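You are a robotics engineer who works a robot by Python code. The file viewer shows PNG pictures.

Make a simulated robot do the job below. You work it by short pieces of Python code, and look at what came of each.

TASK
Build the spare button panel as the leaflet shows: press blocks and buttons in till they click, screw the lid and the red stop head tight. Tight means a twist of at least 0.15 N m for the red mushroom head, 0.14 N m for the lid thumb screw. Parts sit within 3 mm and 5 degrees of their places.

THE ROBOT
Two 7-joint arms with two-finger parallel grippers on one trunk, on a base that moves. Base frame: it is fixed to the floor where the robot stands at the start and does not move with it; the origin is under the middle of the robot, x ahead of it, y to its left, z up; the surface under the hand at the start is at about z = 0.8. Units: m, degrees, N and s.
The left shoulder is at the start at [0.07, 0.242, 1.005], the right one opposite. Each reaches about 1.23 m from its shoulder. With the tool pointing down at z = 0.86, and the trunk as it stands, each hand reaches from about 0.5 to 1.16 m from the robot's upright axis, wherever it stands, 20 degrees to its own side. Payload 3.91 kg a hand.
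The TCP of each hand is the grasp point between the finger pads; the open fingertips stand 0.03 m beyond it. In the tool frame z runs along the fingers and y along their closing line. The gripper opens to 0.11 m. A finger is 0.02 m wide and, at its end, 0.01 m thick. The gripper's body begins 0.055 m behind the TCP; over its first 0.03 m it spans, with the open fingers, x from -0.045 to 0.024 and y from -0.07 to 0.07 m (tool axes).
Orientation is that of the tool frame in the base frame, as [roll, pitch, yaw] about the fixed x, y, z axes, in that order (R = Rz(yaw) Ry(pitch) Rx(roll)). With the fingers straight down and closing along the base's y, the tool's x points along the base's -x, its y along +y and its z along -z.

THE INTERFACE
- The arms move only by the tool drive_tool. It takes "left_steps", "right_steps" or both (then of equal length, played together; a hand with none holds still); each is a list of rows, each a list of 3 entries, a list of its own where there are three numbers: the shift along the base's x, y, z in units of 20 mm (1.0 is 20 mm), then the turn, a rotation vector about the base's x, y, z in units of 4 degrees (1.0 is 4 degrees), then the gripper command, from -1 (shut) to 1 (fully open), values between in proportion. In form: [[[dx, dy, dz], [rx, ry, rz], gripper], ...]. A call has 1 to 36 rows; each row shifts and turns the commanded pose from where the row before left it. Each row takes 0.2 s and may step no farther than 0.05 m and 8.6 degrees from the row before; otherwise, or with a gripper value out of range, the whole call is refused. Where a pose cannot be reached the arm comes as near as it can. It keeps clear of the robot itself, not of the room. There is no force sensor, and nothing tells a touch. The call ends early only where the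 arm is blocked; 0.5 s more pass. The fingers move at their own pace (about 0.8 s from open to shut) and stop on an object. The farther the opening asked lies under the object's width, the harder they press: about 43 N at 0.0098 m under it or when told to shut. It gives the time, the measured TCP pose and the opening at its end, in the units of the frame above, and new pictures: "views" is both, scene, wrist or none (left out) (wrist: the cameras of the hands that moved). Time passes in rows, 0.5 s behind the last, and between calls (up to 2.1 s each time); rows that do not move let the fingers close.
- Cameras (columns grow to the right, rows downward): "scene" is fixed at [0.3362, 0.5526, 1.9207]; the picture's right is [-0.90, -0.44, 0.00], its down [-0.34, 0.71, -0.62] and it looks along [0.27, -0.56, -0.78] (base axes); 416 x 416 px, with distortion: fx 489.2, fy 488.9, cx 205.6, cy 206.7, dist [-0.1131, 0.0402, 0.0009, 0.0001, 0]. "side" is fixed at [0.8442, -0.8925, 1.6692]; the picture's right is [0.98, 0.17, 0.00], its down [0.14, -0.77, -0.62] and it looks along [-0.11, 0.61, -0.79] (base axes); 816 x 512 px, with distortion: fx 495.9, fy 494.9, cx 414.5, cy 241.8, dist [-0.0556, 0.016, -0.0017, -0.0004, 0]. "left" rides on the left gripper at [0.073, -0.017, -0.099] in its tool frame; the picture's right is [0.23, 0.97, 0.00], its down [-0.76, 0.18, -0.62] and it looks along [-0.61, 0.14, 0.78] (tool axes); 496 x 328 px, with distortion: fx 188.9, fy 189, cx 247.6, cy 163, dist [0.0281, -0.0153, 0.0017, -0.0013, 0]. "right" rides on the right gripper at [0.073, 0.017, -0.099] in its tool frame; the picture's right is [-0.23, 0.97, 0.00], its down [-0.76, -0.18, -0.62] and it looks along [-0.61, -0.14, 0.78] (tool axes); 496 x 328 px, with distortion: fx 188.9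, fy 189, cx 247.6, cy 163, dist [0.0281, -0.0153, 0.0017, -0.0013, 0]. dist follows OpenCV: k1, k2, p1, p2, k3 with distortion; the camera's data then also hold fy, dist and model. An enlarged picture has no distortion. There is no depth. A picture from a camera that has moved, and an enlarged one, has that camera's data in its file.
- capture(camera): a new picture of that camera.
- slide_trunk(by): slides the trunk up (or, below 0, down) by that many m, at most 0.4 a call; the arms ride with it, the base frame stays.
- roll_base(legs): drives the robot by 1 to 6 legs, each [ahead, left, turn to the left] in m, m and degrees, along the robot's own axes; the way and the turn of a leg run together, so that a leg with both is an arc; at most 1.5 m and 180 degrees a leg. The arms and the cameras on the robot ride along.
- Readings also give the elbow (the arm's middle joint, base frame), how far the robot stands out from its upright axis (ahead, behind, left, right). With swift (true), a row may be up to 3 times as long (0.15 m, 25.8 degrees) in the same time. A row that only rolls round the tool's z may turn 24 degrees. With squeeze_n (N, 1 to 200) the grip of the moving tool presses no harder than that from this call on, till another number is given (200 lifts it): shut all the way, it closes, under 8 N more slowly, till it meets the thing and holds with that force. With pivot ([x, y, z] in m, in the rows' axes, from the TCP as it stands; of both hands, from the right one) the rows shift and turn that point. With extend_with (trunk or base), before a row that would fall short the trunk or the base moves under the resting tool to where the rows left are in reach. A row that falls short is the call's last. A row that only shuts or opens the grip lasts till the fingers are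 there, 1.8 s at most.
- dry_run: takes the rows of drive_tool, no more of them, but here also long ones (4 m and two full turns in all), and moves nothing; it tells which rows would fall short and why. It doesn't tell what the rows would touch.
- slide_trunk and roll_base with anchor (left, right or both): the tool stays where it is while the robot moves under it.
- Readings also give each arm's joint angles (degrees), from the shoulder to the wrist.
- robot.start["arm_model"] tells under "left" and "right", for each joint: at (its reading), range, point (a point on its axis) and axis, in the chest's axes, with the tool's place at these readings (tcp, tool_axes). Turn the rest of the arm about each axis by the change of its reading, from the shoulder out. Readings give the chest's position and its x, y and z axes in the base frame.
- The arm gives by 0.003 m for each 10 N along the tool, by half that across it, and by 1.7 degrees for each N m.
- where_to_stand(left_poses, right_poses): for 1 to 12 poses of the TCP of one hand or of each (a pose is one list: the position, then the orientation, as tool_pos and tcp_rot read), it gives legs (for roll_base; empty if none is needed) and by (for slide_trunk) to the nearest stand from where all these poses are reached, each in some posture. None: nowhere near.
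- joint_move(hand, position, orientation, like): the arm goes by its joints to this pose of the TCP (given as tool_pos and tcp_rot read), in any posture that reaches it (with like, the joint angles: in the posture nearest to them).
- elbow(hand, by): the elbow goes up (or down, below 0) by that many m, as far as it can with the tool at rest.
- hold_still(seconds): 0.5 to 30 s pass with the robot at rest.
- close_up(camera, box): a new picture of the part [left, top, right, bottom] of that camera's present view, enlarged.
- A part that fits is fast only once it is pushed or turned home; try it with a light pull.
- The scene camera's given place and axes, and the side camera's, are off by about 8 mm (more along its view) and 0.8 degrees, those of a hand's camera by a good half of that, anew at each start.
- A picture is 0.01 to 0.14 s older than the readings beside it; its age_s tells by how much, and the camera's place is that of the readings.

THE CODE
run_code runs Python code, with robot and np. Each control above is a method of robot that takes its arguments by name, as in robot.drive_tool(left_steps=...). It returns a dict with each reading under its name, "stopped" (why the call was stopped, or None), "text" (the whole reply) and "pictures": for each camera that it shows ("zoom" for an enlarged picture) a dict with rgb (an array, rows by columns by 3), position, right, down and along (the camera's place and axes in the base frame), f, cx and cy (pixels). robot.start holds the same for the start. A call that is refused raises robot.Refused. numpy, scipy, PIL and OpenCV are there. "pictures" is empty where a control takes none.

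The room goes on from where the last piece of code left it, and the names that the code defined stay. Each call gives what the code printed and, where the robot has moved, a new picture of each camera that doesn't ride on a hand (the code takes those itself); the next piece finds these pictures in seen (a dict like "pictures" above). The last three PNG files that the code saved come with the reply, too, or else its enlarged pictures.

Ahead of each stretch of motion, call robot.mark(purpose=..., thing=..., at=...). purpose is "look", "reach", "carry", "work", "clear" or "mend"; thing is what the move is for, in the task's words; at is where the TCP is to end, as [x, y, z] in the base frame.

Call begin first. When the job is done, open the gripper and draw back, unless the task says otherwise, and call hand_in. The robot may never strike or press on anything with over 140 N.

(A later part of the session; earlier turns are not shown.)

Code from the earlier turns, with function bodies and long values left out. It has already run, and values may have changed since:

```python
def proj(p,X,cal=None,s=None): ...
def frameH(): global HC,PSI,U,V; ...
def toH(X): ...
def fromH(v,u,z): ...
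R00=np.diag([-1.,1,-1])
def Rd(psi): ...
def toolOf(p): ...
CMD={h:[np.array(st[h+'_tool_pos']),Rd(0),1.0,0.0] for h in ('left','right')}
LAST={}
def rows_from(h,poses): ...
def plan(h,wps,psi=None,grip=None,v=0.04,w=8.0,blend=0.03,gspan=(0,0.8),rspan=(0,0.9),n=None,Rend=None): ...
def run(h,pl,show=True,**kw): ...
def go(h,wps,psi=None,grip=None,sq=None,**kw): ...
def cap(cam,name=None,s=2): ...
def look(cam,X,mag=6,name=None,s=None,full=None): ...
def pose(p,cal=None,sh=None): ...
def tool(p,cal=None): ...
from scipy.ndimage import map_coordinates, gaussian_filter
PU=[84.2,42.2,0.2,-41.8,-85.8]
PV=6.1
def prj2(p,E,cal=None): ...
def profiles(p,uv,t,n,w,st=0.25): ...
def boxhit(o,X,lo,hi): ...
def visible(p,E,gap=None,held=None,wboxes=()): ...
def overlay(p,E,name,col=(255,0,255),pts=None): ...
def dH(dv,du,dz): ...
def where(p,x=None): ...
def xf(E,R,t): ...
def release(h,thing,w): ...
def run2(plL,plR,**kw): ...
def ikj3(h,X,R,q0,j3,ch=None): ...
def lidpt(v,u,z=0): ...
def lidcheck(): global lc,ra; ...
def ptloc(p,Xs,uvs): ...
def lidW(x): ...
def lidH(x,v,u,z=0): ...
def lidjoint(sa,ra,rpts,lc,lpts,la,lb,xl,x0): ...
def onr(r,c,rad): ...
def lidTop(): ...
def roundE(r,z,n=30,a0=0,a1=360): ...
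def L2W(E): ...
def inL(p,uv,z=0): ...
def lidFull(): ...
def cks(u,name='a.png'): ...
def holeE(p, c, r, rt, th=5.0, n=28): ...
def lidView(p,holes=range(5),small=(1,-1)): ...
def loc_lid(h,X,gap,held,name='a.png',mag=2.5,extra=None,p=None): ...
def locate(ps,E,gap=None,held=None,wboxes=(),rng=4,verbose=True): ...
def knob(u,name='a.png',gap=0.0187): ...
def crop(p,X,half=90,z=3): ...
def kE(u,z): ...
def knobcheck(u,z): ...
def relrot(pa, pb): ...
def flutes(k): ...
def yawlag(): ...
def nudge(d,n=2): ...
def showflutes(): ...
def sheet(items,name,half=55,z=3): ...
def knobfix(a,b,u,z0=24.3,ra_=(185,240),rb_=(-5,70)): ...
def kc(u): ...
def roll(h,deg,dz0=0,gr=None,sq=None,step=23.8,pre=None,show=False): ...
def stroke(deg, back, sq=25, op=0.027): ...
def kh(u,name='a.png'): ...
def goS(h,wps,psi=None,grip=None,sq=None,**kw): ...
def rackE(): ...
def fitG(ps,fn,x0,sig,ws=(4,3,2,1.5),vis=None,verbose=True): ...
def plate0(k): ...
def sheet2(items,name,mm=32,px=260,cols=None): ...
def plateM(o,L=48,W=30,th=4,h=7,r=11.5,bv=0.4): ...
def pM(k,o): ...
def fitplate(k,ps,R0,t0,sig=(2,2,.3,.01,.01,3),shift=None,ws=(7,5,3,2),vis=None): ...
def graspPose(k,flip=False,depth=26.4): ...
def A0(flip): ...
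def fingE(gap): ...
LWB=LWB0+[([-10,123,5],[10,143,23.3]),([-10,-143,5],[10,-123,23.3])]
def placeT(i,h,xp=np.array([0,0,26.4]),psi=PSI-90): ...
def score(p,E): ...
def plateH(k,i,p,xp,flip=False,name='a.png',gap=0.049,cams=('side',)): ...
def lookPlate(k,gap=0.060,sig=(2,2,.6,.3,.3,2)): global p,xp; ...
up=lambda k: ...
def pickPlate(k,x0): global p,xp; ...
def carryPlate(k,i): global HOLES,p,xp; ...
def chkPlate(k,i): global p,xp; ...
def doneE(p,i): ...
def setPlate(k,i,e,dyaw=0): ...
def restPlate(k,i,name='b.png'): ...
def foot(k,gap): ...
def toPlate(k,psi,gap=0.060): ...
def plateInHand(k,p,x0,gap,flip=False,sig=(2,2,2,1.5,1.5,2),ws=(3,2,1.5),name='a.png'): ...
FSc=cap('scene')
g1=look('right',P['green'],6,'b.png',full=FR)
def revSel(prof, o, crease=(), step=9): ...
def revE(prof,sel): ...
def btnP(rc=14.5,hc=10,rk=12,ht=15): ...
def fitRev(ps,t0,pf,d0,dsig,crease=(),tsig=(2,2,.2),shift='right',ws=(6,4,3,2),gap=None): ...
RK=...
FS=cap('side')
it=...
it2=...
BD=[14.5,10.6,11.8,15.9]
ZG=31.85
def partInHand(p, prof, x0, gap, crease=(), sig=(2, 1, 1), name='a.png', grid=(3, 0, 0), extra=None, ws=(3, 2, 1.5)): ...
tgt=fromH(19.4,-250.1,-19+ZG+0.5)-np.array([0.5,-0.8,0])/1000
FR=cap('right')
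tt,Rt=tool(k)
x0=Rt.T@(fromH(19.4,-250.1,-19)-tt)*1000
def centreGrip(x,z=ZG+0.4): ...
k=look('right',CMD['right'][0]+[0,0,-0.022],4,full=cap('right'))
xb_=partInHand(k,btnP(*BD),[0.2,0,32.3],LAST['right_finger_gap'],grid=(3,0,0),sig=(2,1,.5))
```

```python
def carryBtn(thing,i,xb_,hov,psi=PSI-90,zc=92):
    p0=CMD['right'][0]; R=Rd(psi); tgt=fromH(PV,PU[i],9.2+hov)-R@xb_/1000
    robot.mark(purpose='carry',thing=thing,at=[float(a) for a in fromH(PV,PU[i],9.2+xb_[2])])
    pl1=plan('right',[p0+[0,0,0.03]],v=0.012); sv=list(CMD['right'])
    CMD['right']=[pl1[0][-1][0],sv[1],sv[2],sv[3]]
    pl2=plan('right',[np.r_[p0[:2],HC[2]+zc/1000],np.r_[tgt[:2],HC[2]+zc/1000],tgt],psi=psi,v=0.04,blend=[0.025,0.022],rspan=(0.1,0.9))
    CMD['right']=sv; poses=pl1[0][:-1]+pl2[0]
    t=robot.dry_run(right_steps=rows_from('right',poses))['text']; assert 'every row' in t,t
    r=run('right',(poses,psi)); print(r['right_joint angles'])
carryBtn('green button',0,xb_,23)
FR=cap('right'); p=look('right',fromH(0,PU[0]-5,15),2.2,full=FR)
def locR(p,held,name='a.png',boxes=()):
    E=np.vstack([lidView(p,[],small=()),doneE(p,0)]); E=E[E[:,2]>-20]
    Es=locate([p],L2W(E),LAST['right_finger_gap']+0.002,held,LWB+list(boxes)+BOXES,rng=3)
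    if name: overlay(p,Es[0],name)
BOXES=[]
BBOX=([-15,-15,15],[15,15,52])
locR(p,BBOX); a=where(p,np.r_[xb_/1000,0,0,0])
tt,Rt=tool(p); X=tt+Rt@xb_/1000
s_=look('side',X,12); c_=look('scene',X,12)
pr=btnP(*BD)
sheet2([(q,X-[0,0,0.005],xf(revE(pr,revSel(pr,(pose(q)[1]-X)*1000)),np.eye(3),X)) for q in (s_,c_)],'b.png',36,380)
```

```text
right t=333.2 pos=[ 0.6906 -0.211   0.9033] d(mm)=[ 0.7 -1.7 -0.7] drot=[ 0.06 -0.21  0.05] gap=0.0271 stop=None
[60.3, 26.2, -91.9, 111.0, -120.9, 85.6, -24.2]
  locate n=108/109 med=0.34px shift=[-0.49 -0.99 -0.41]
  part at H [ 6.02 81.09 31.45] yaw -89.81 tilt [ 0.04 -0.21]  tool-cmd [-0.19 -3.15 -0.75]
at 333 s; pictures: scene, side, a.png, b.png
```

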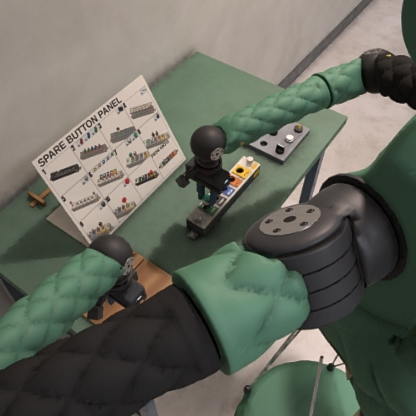

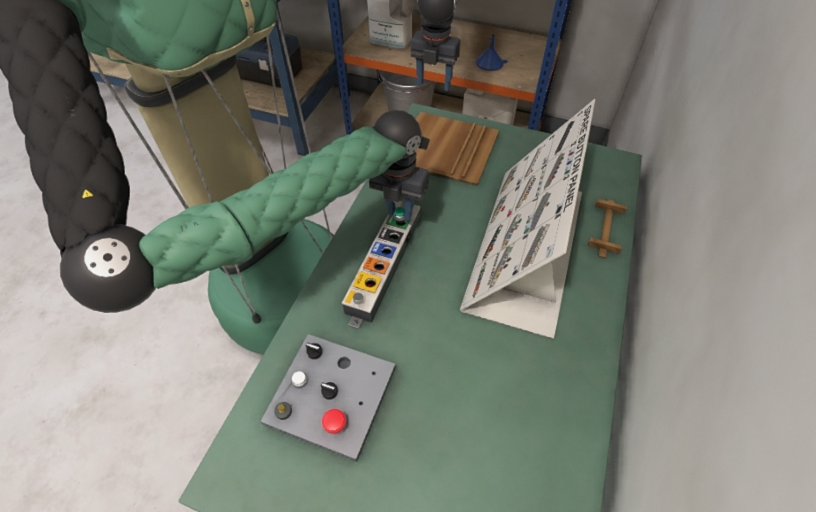

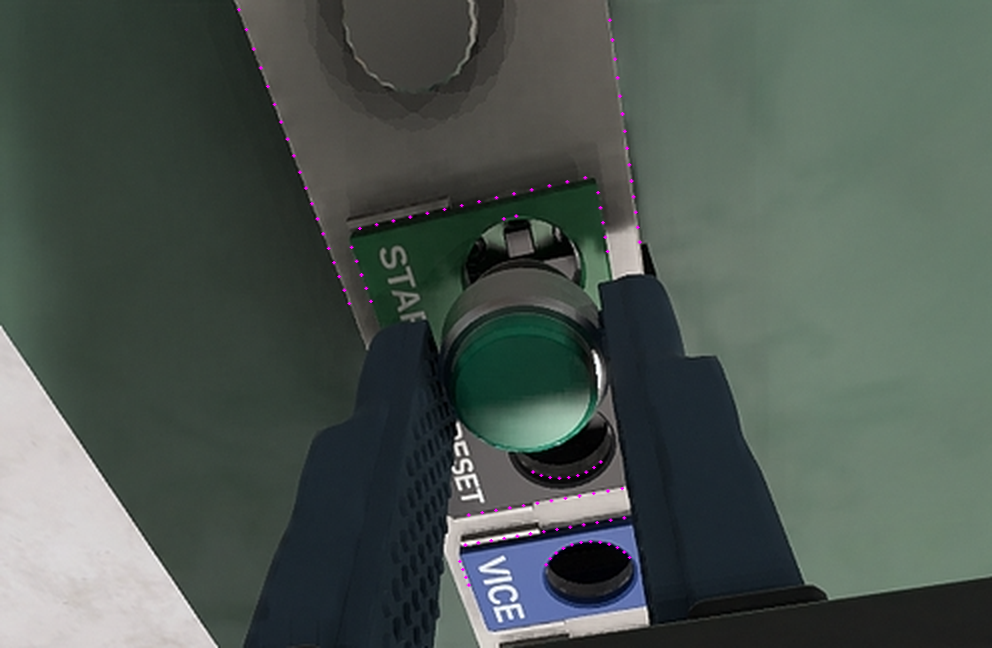

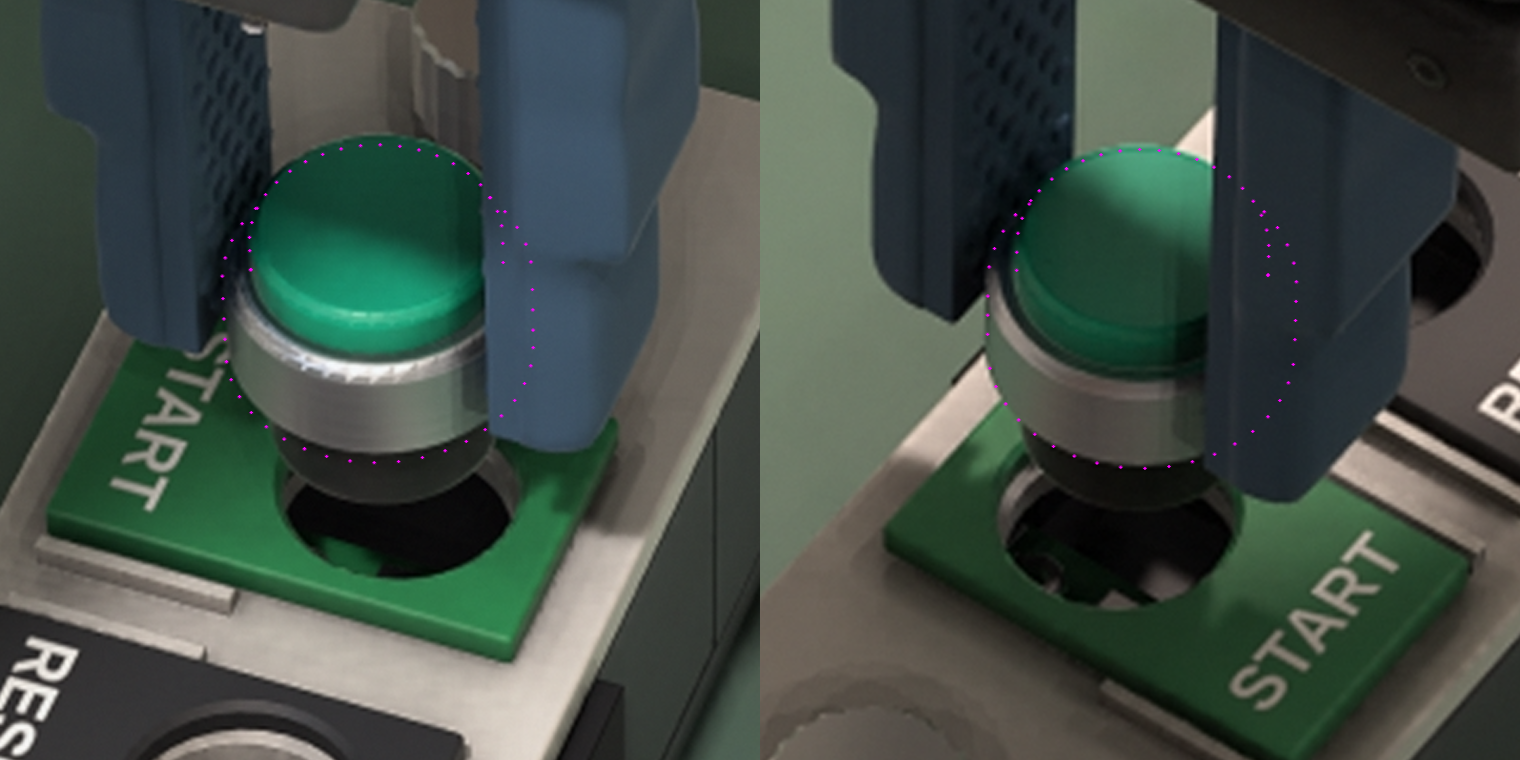

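```python
def stemP(rs=10.8,ls=11,ch=0.8): return [(0,-ls),(rs-ch,-ls),(rs,-ls+ch),(rs,0)]
def fullP(head,rs=10.8,ls=11): return stemP(rs,ls)+head[1:]
def handVis(tt,Rt,gap):
    def vis(q,E):
        if q['cam']=='right': return visible(q,E,gap)
        X=(E[:,:3]-tt)@Rt*1000; oo=(pose(q)[1]-tt)@Rt*1000; g=gap*500; ok=visible(q,E)
        for lo,hi in [([-11.5,g-0.5,-60],[11.5,g+14,31]),([-11.5,-g-14,-60],[11.5,-g+0.5,31]),([-45,-60,-120],[27,60,-53])]: ok&=~boxhit(oo,X,np.array(lo,float),np.array(hi,float))
        return ok
    return vis
def fixRev(X0,pf,d0=(),dsig=(),name='b.png',rng=2.0,zmin=None,crease=(),extra=None,ps=None,mm=30):
    tt,Rt=toolOf(cap('right')); Rt=CMD['right'][1]; tt=X0-Rt@xb_/1000; vis=handVis(tt,Rt,LAST['right_finger_gap']+0.001)
    ps=ps or [look('side',X0,12),look('scene',X0,12)]; S={}
    for q in ps:
        s=revSel(pf(*d0),(pose(q)[1]-X0)*1000,crease,6)
        if zmin is not None: s=s[revE(pf(*d0),s)[:,2]>=zmin]
        S[id(q)]=s
    def fn(q,x):
        E=revE(pf(*x[3:]),S[id(q)])
        if extra is not None: E=np.vstack([E,extra(q)])
        return xf(E,np.eye(3),X0+x[:3]/1000)
    x=np.r_[np.zeros(3),d0]; ax=np.arange(-rng,rng+.01,0.25); D=np.stack(np.meshgrid(ax,ax,ax),-1).reshape(-1,3); sc=np.zeros(len(D))
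    for q in ps:
        E=fn(q,x); E=E[vis(q,E)]
        if len(E)<3: continue
        uv,t,n=prj2(q,E); J=np.stack([((proj(q,E[:,:3]+d,None,1)-uv)*n).sum(1) for d in np.eye(3)*0.001],1); off=D@J.T
        o,g=profiles(q,uv,t,n,float(np.ceil(np.abs(off).max()))+1,0.5); g=np.minimum(gaussian_filter(g,(0,1.5)),0.06)
        sc+=g[np.arange(len(J))[None,:],np.clip(np.round((off-o[0])/0.5).astype(int),0,len(o)-1)].sum(1)
    x[:3]=D[(sc*(1-0.01*(D**2).sum(1))).argmax()]
    x=fitG(ps,fn,x,[1.5,1.5,1.5]+list(dsig),ws=(3,2,1.5),vis=vis); X=X0+x[:3]/1000
    if name: sheet2([(q,X,(lambda E:E[vis(q,E)])(fn(q,x))) for q in ps],name,mm,330)
    print('  fixed cams: at',toH(X).round(2),'dims',x[3:].round(2)); return X,x[3:]
X,dm=fixRev(X,lambda rs,ls,rk,ht:fullP(btnP(14.5,10.6,rk,ht),rs,ls),[10.8,11,11.8,15.9],[.7,2,.3,.3])
```

```text
fit n=146/153 med=0.26px
  fixed cams: at [ 6.02 81.51 32.28] dims [10.75 12.69 11.94 15.71]
at 333 s; pictures: b.png
```

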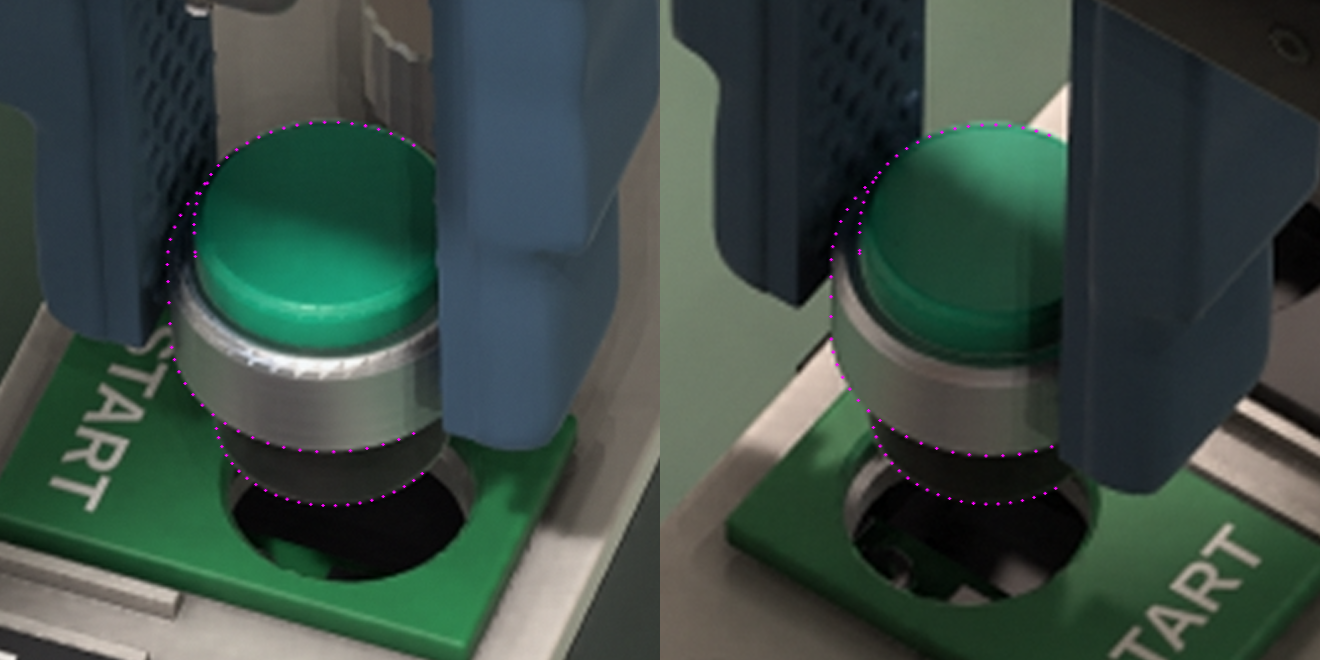

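```python
BD=[14.5,10.6,11.9,15.8]; GP=fullP(btnP(*BD),10.75,12.8)
def chkBtn(i,prof,Xprev,zmin=None,hand=True,extra=None):
    global p,X
    if hand:
        p=look('right',fromH(0,PU[i]-5,15),2.2,full=cap('right')); locR(p,BBOX); a=where(p,np.r_[xb_/1000,0,0,0]); print('  hand cam off',(a-[PV,PU[i],9.2]).round(2))
    X,_=fixRev(Xprev,lambda:prof,zmin=zmin,extra=extra); e=toH(X)-[PV,PU[i],9.2]; print('  off',e.round(2),'cmd z',round(toH(CMD['right'][0])[2]-xb_[2]-9.2,2)); return e
d=dH(0.1,2.7,-8.3); p0=CMD['right'][0]
go('right',[p0+d],n=3)
e=chkBtn(0,GP,X+d)
```

```text
right t=334.0 pos=[ 0.6907 -0.2085  0.8952] d(mm)=[ 0.2 -1.9 -0.5] drot=[-0.03 -0.2   0.05] gap=0.0271 stop=None
  locate n=76/76 med=0.16px shift=[-1.43 -1.19 -0.05]
  part at H [ 6.12 84.33 22.9 ] yaw -90.02 tilt [-0.02 -0.2 ]  tool-cmd [-0.19 -2.58 -1.  ]
  hand cam off [ 0.02  0.13 13.7 ]
  fit n=149/155 med=0.32px
  fixed cams: at [ 6.3  85.09 23.76] dims []
  off [ 0.2   0.89 14.56] cmd z 14.7
at 334 s; pictures: scene, side, a.png, b.png
```

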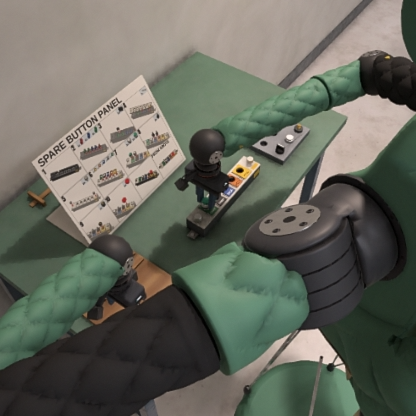

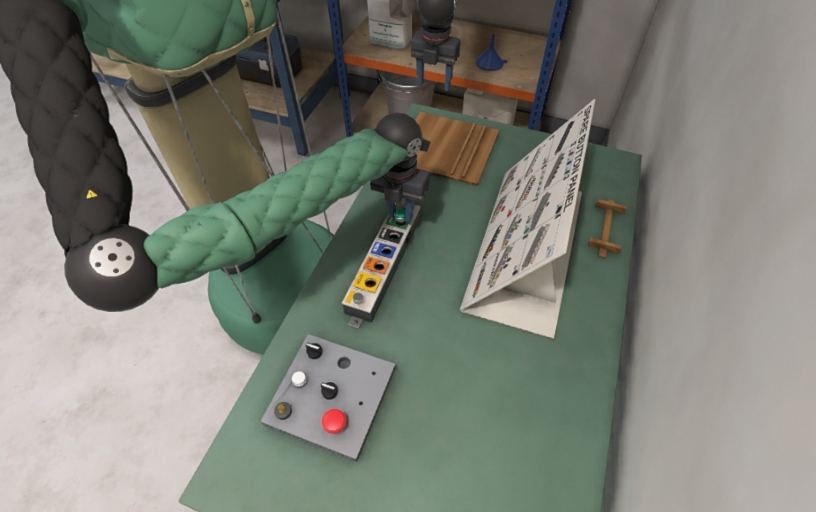

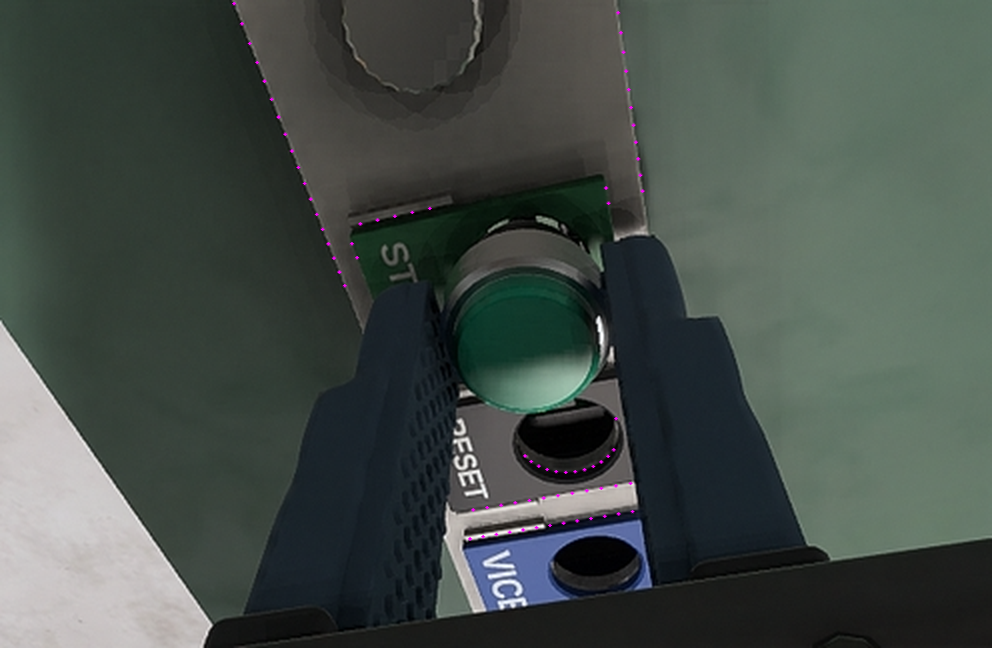

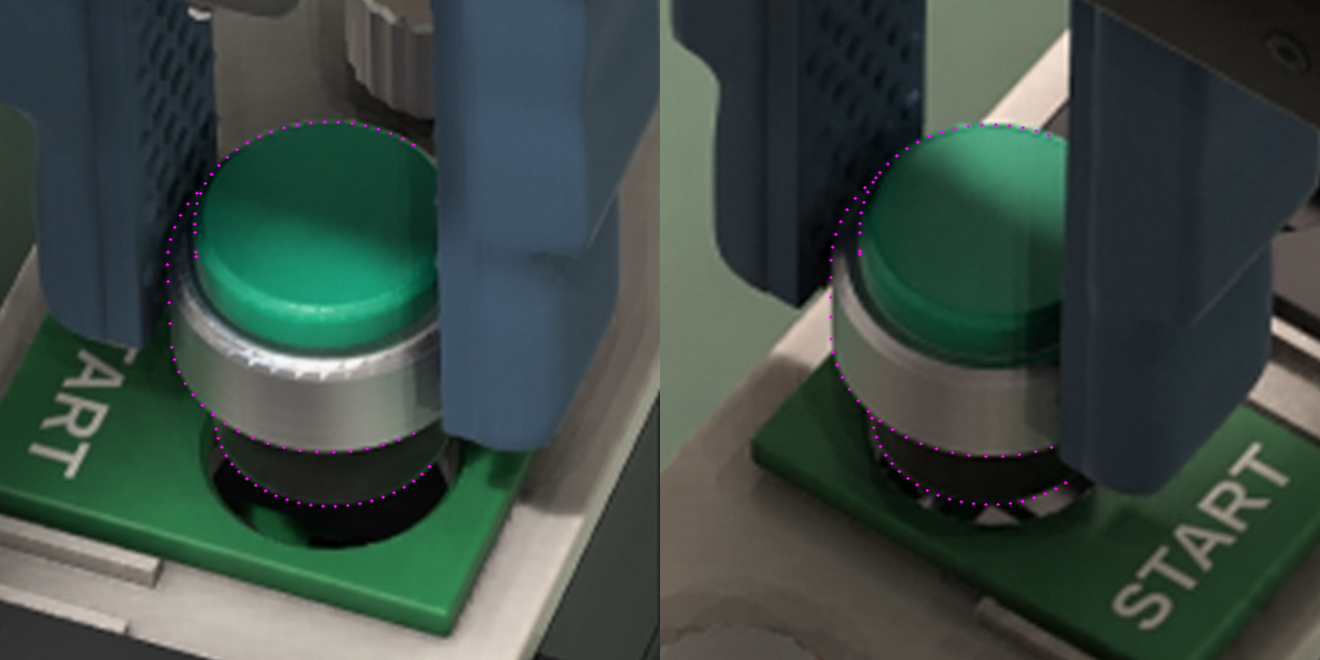

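```python
p0=CMD['right'][0]; d=dH(-0.1,-0.5,-12.3)
go('right',[p0+dH(-0.1,-0.5,-2),p0+d],v=0.004,blend=0.001)
e=chkBtn(0,GP,X+d,zmin=-0.01)
```

```text
right t=335.3 pos=[ 0.6915 -0.2088  0.8839] d(mm)=[ 1.2 -1.7  0.5] drot=[-0.23 -0.16 -0.05] gap=0.0271 stop=None
  locate n=57/58 med=0.08px shift=[-2.1  -0.96  1.35]
  part at H [ 5.81 83.28 10.75] yaw -89.99 tilt [-0.23 -0.22]  tool-cmd [-0.43 -3.01 -0.85]
  hand cam off [-0.29 -0.92  1.55]
  fit n=102/109 med=0.36px
  fixed cams: at [ 5.93 83.96 11.56] dims []
  off [-0.17 -0.24  2.36] cmd z 2.4
at 335 s; pictures: scene, side, a.png, b.png
```

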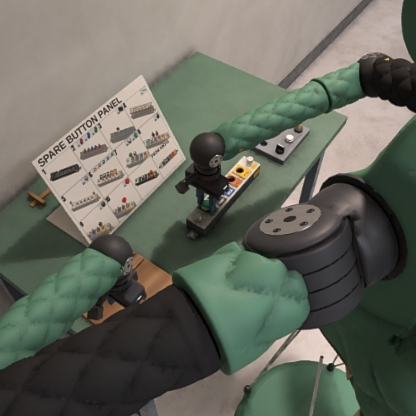

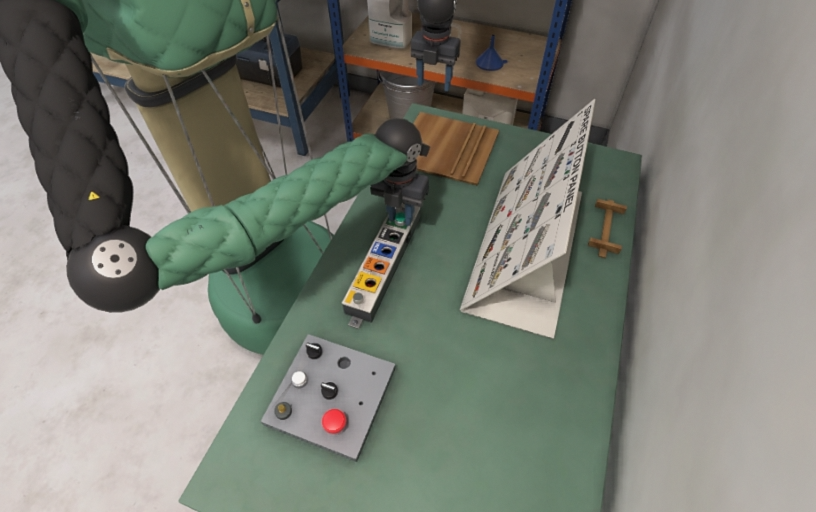

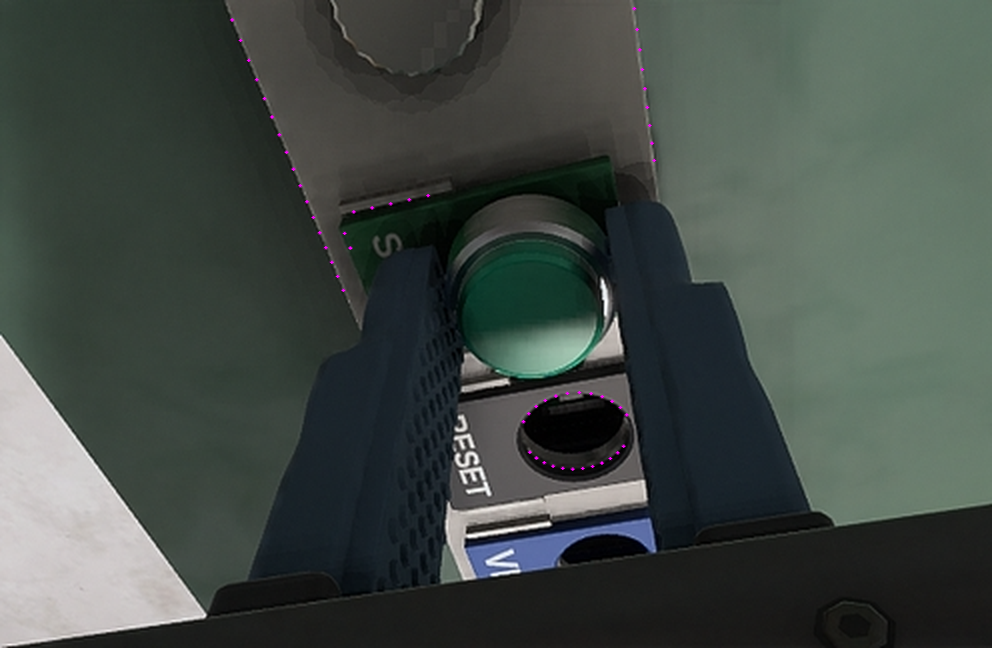

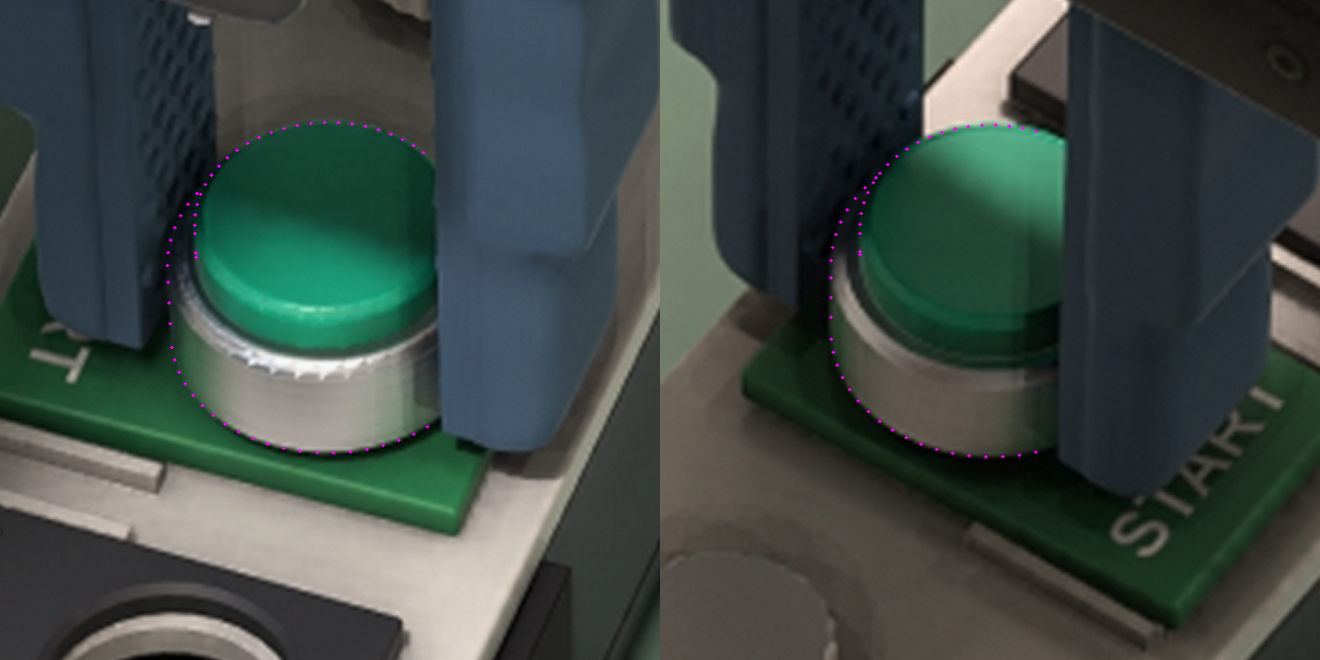

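```python
def toCmdZ(z,n=2):
    p0=CMD['right'][0]; cur=toH(p0)[2]-xb_[2]-9.2; go('right',[p0+dH(0,0,z-cur)],n=n)
robot.mark(purpose='work',thing='green button',at=[float(a) for a in fromH(PV,PU[0],9.2+xb_[2])])
toCmdZ(-1.5,3); e=chkBtn(0,GP,fromH(PV,PU[0],10),zmin=-0.01,hand=False)
toCmdZ(-5.5,3); e=chkBtn(0,GP,fromH(PV,PU[0],9.5),zmin=-0.01,hand=False)
```

```text
right t=336.3 pos=[ 0.6909 -0.2091  0.8803] d(mm)=[ 0.6 -2.   0.8] drot=[-0.2   0.03  0.05] gap=0.0271 stop=None
  fit n=103/108 med=0.30px
  fixed cams: at [ 6.06 83.53  9.16] dims []
  off [-0.04 -0.67 -0.04] cmd z -1.5
right t=337.0 pos=[ 0.6909 -0.2091  0.8803] d(mm)=[ 0.6 -2.   4.8] drot=[-0.2   0.03  0.05] gap=0.0271 stop=None
  fit n=102/108 med=0.33px
  fixed cams: at [ 6.06 83.53  9.16] dims []
  off [-0.04 -0.67 -0.04] cmd z -5.5
at 337 s; pictures: scene, side, b.png
```

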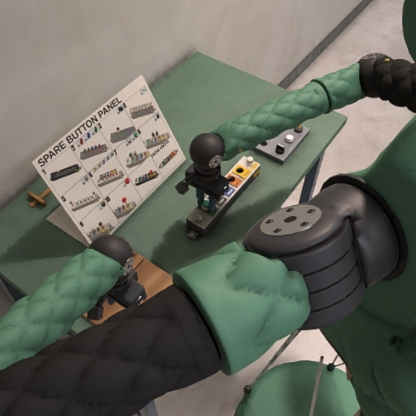

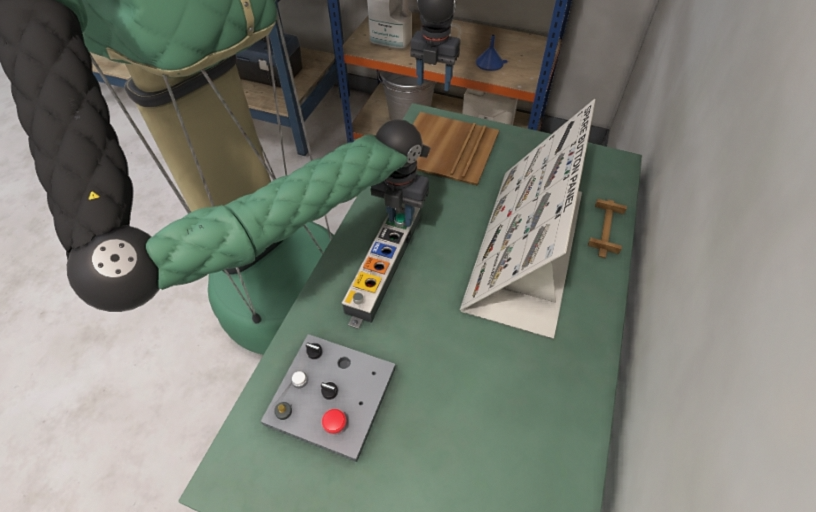

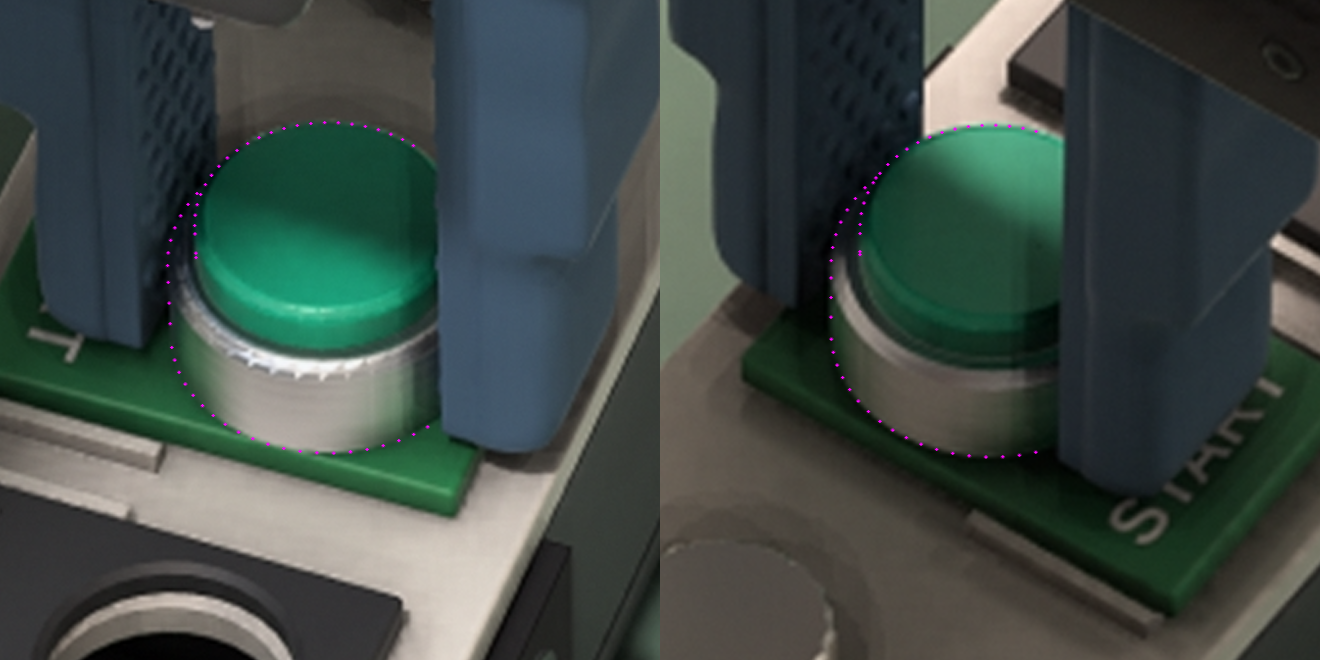

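```python
toCmdZ(1.5,3); e=chkBtn(0,GP,fromH(PV,PU[0],9.5),zmin=-0.01,hand=False)
```

```text
right t=337.9 pos=[ 0.6909 -0.2091  0.8803] d(mm)=[ 0.6 -2.  -2.2] drot=[-0.2   0.03  0.05] gap=0.0271 stop=None
  fit n=105/108 med=0.32px
  fixed cams: at [ 6.05 83.53  9.16] dims []
  off [-0.05 -0.67 -0.04] cmd z 1.5
at 338 s; pictures: scene, side, b.png
```

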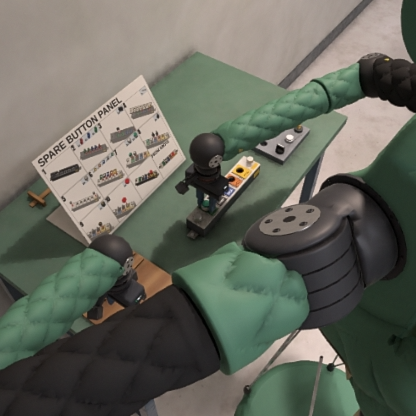

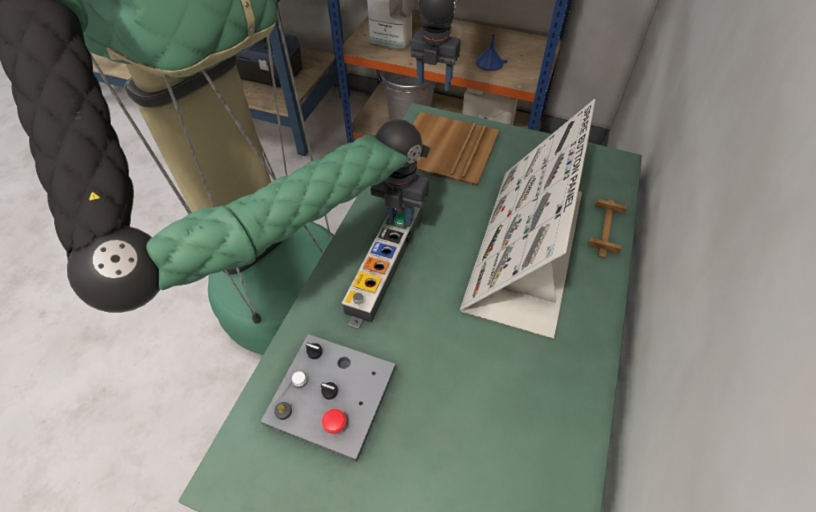

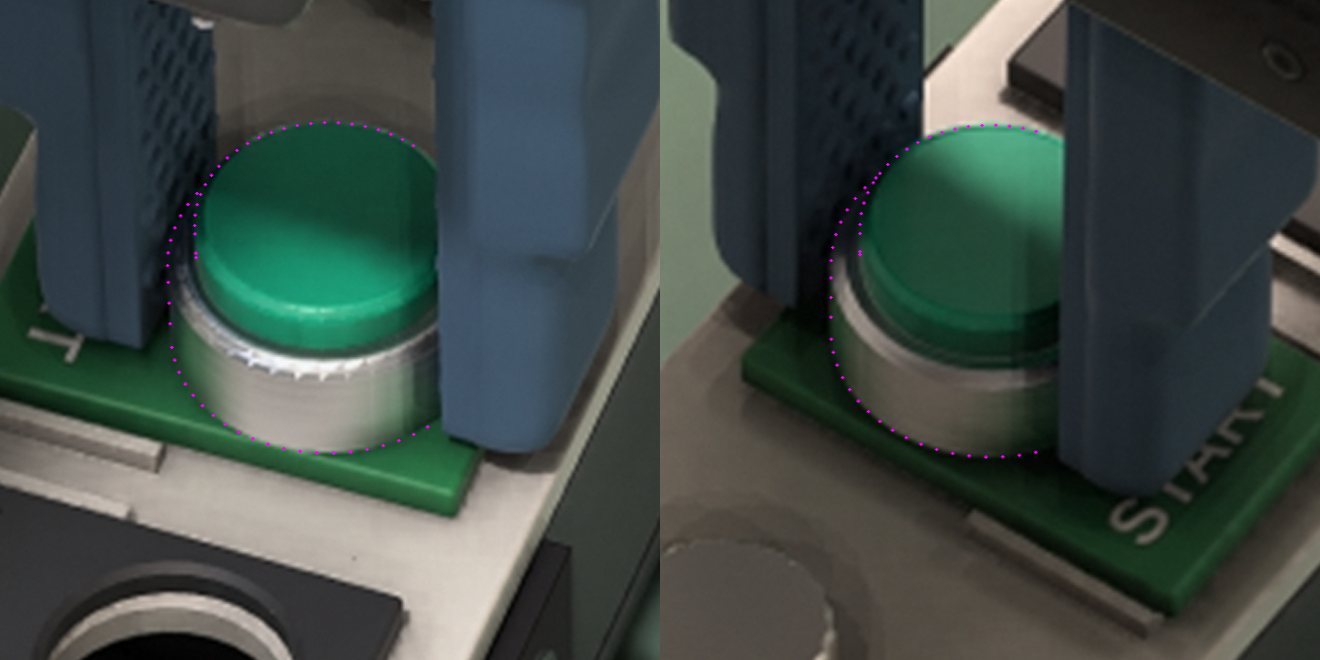

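```python
k1=look('right',CMD['right'][0]+[0,0,-0.024],4,full=cap('right'))
x1=partInHand(k1,btnP(*BD),xb_,0.028,grid=(0,0,0),sig=(.3,1,2),name=None)
release('right','green button',0.044)
k2=look('right',CMD['right'][0]+[0,0,-0.024],4,full=cap('right'))
x2=partInHand(k2,btnP(*BD),xb_+[0,0,1],0.044,grid=(2,2,2),sig=(2,2,2),name='a.png')
def tipFix(X0,gap,name='b.png'):
    # tool place from the finger outlines in the fixed cameras
    Rt=CMD['right'][1]; ps=[look('side',X0+[0,0,-0.02],12),look('scene',X0+[0,0,-0.02],12)]
    sheet2([(q,X0+[0,0,-0.025],xf(fingE(gap+0.002),Rt,X0)) for q in ps],name,36,330)
tipFix(fromH(PV,PU[0]-0.67,9.16)-CMD['right'][1]@xb_/1000,0.0435)
```

```text
fit n=64/65 med=0.18px
  part in tool [ 0.43 -0.03 31.4 ]
right t=338.7 pos=[ 0.6904 -0.2082  0.8822] d(mm)=[ 0.1 -1.1 -0.3] drot=[-0.18  0.13  0.05] gap=0.0445 stop=None
  fit n=85/88 med=0.15px
  part in tool [-0.62  0.37 33.35]
at 339 s; pictures: scene, side, a.png, b.png
```

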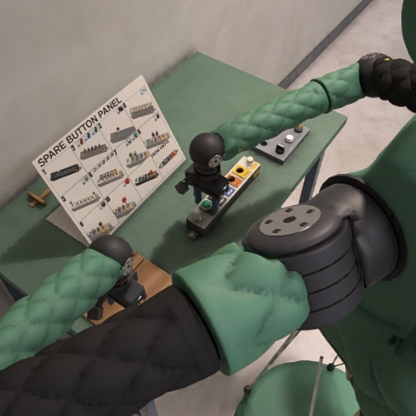

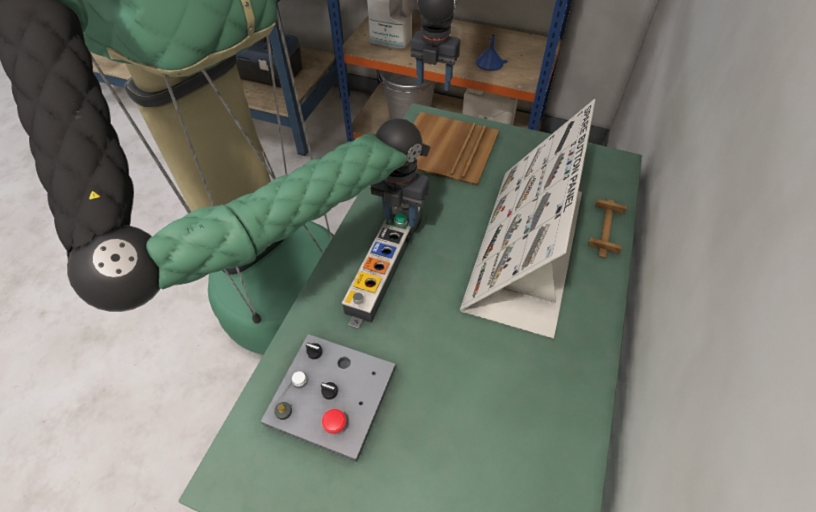

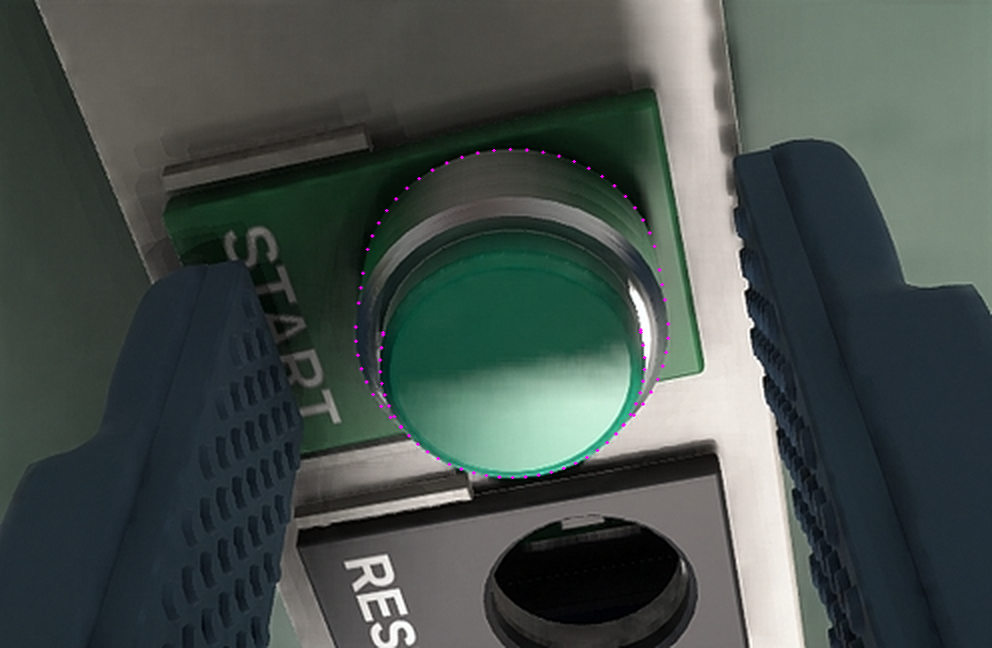

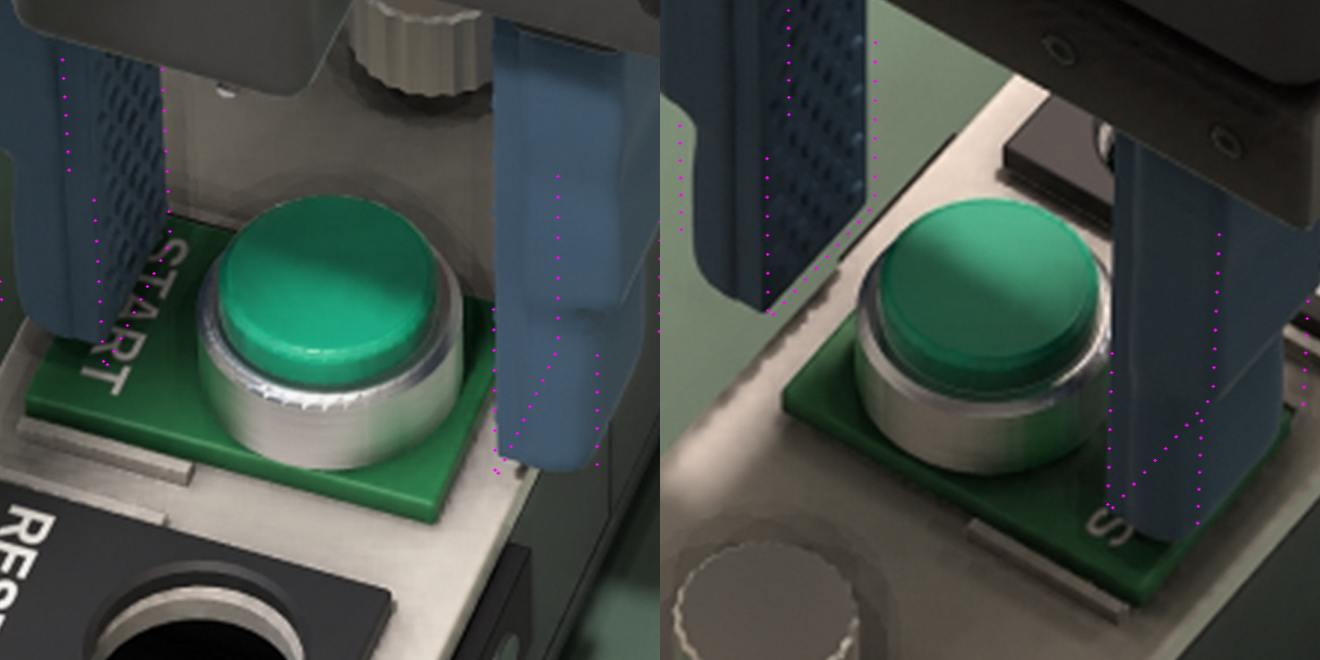

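```python
def reachRack(thing,key,prof,psi=PSI-90,zg=ZG,gap=0.044,extra=None,zc=88,w=8,zb=-19):
    global k
    B=fromH(*RK[key],zb); tgt=B+dH(0.9,1.2,zg+0.4); p0=CMD['right'][0]
    robot.mark(purpose='reach',thing=thing,at=[float(a) for a in B+dH(0,0,zg)])
    pl=plan('right',[np.r_[p0[:2],HC[2]+zc/1000],np.r_[tgt[:2],HC[2]+zc/1000],tgt],psi=psi,grip=gap,v=0.042,w=w,blend=[0.02,0.03],rspan=(0.15,0.8),gspan=(0.15,0.5))
    t=robot.dry_run(right_steps=rows_from('right',pl[0]))['text']; assert 'every row' in t,t
    r=run('right',pl,**({'swift':True} if w>8 else {})); print(r['right_joint angles'])
    k=look('right',B+[0,0,0.011],4,full=cap('right')); tt,Rt=tool(k); x0=Rt.T@(B-tt)*1000; print('  predicted',x0.round(2))
    return partInHand(k,prof,x0,gap,grid=(3,3,0),sig=(2,2,1),extra=extra)
BOXES.append(([PV-14,PU[0]-14,9],[PV+14,PU[0]+14,25]))
xb_=reachRack('white button','white',btnP(*BD))
```

```text
right t=342.4 pos=[ 0.5775 -0.5904  0.8525] d(mm)=[-0.  -1.8 -0.8] drot=[-0.08  0.12  0.05] gap=0.0445 stop=None
[59.2, 56.8, -90.1, 103.9, -114.0, 69.4, -58.9]
  predicted [ 0.54 -2.32 32.02]
  fit n=84/88 med=0.31px
  part in tool [ 0.67 -0.72 32.64]
at 342 s; pictures: scene, side, a.png
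```

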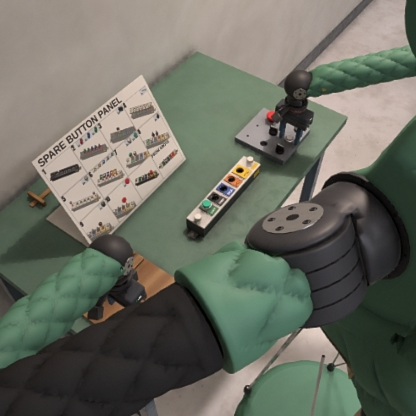

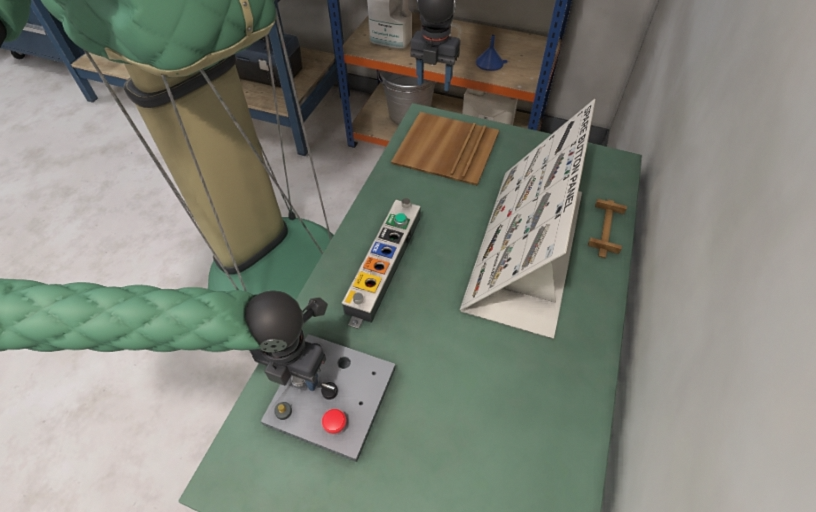

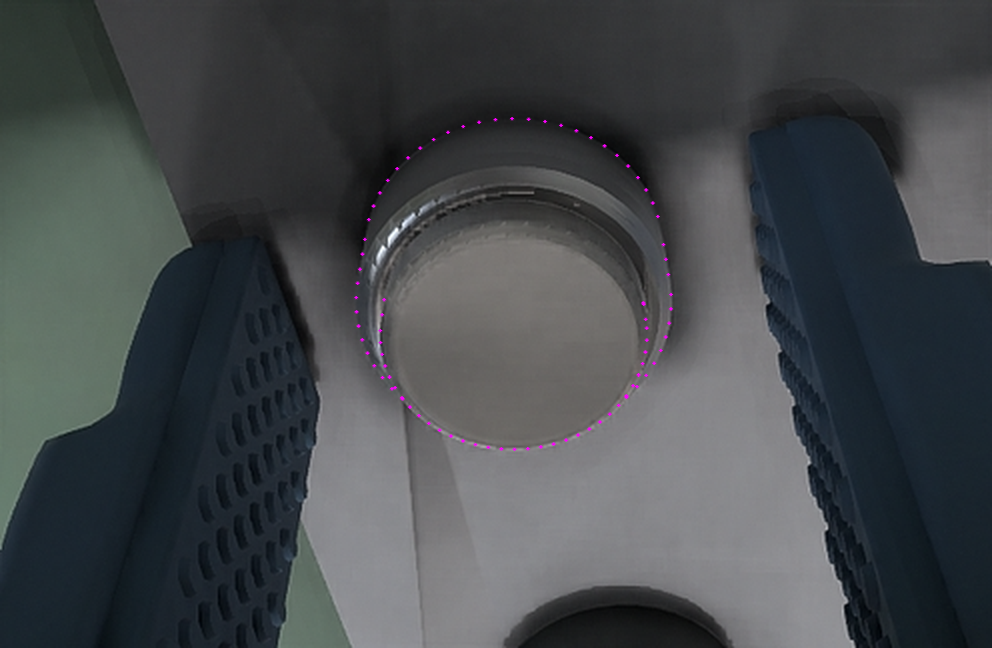

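```python
centreGrip(xb_*[0.6,0.8,1])
k=look('right',CMD['right'][0]+[0,0,-0.022],4,full=cap('right'))
xb_=partInHand(k,btnP(*BD),[0.3,0,32.0],LAST['right_finger_gap'],grid=(3,0,0),sig=(2,1,.5),name='c.png')
assert 0.026<LAST['right_finger_gap']<0.029
def carryBtn(thing,i,xb_,hov,psi=PSI-90,zc=92,comp=(0.2,2.3),w=8):
    p0=CMD['right'][0]; R=Rd(psi); tgt=fromH(PV+comp[0],PU[i]+comp[1],9.2+hov)-R@xb_/1000
    robot.mark(purpose='carry',thing=thing,at=[float(a) for a in fromH(PV,PU[i],9.2+xb_[2])])
    pl1=plan('right',[p0+[0,0,0.024]],v=0.012); sv=list(CMD['right'])
    CMD['right']=[pl1[0][-1][0],sv[1],sv[2],sv[3]]
    pl2=plan('right',[np.r_[p0[:2],HC[2]+zc/1000],np.r_[tgt[:2],HC[2]+zc/1000],tgt],psi=psi,v=0.036,w=w,blend=[0.02,0.018],rspan=(0.1,0.9))
    CMD['right']=sv; poses=pl1[0][:-1]+pl2[0]
    t=robot.dry_run(right_steps=rows_from('right',poses))['text']; assert 'every row' in t,t
    r=run('right',(poses,psi),**({'swift':True} if w>8 else {})); print(r['right_joint angles'])
carryBtn('white button',1,xb_,16.5)
e=chkBtn(1,GP,fromH(PV,PU[1],9.2+16.5))
```

```text
right t=343.8 pos=[ 0.5779 -0.5915  0.8533] d(mm)=[ 0.9 -3.4  0.4] drot=[ 0.18 -0.13  0.05] gap=0.0272 stop=None
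  fit n=59/64 med=0.46px
  part in tool [ 0.53  0.   32.13]
right t=348.5 pos=[ 0.684  -0.2501  0.8973] d(mm)=[ 0.8 -1.5 -0.5] drot=[ 0.16 -0.23  0.05] gap=0.0272 stop=None
[60.5, 29.7, -92.0, 111.2, -120.5, 83.8, -27.0]
  locate n=88/95 med=0.42px shift=[-0.93 -2.54 -0.3 ]
  part at H [ 5.68 42.46 24.58] yaw -89.97 tilt [ 0.05 -0.2 ]  tool-cmd [-0.73 -2.09 -1.12]
  hand cam off [-0.42  0.26 15.38]
  fit n=125/142 med=0.33px
  fixed cams: at [ 5.53 43.12 25.57] dims []
  off [-0.57  0.92 16.37] cmd z 16.5
at 349 s; pictures: scene, side, c.png, a.png, b.png
```

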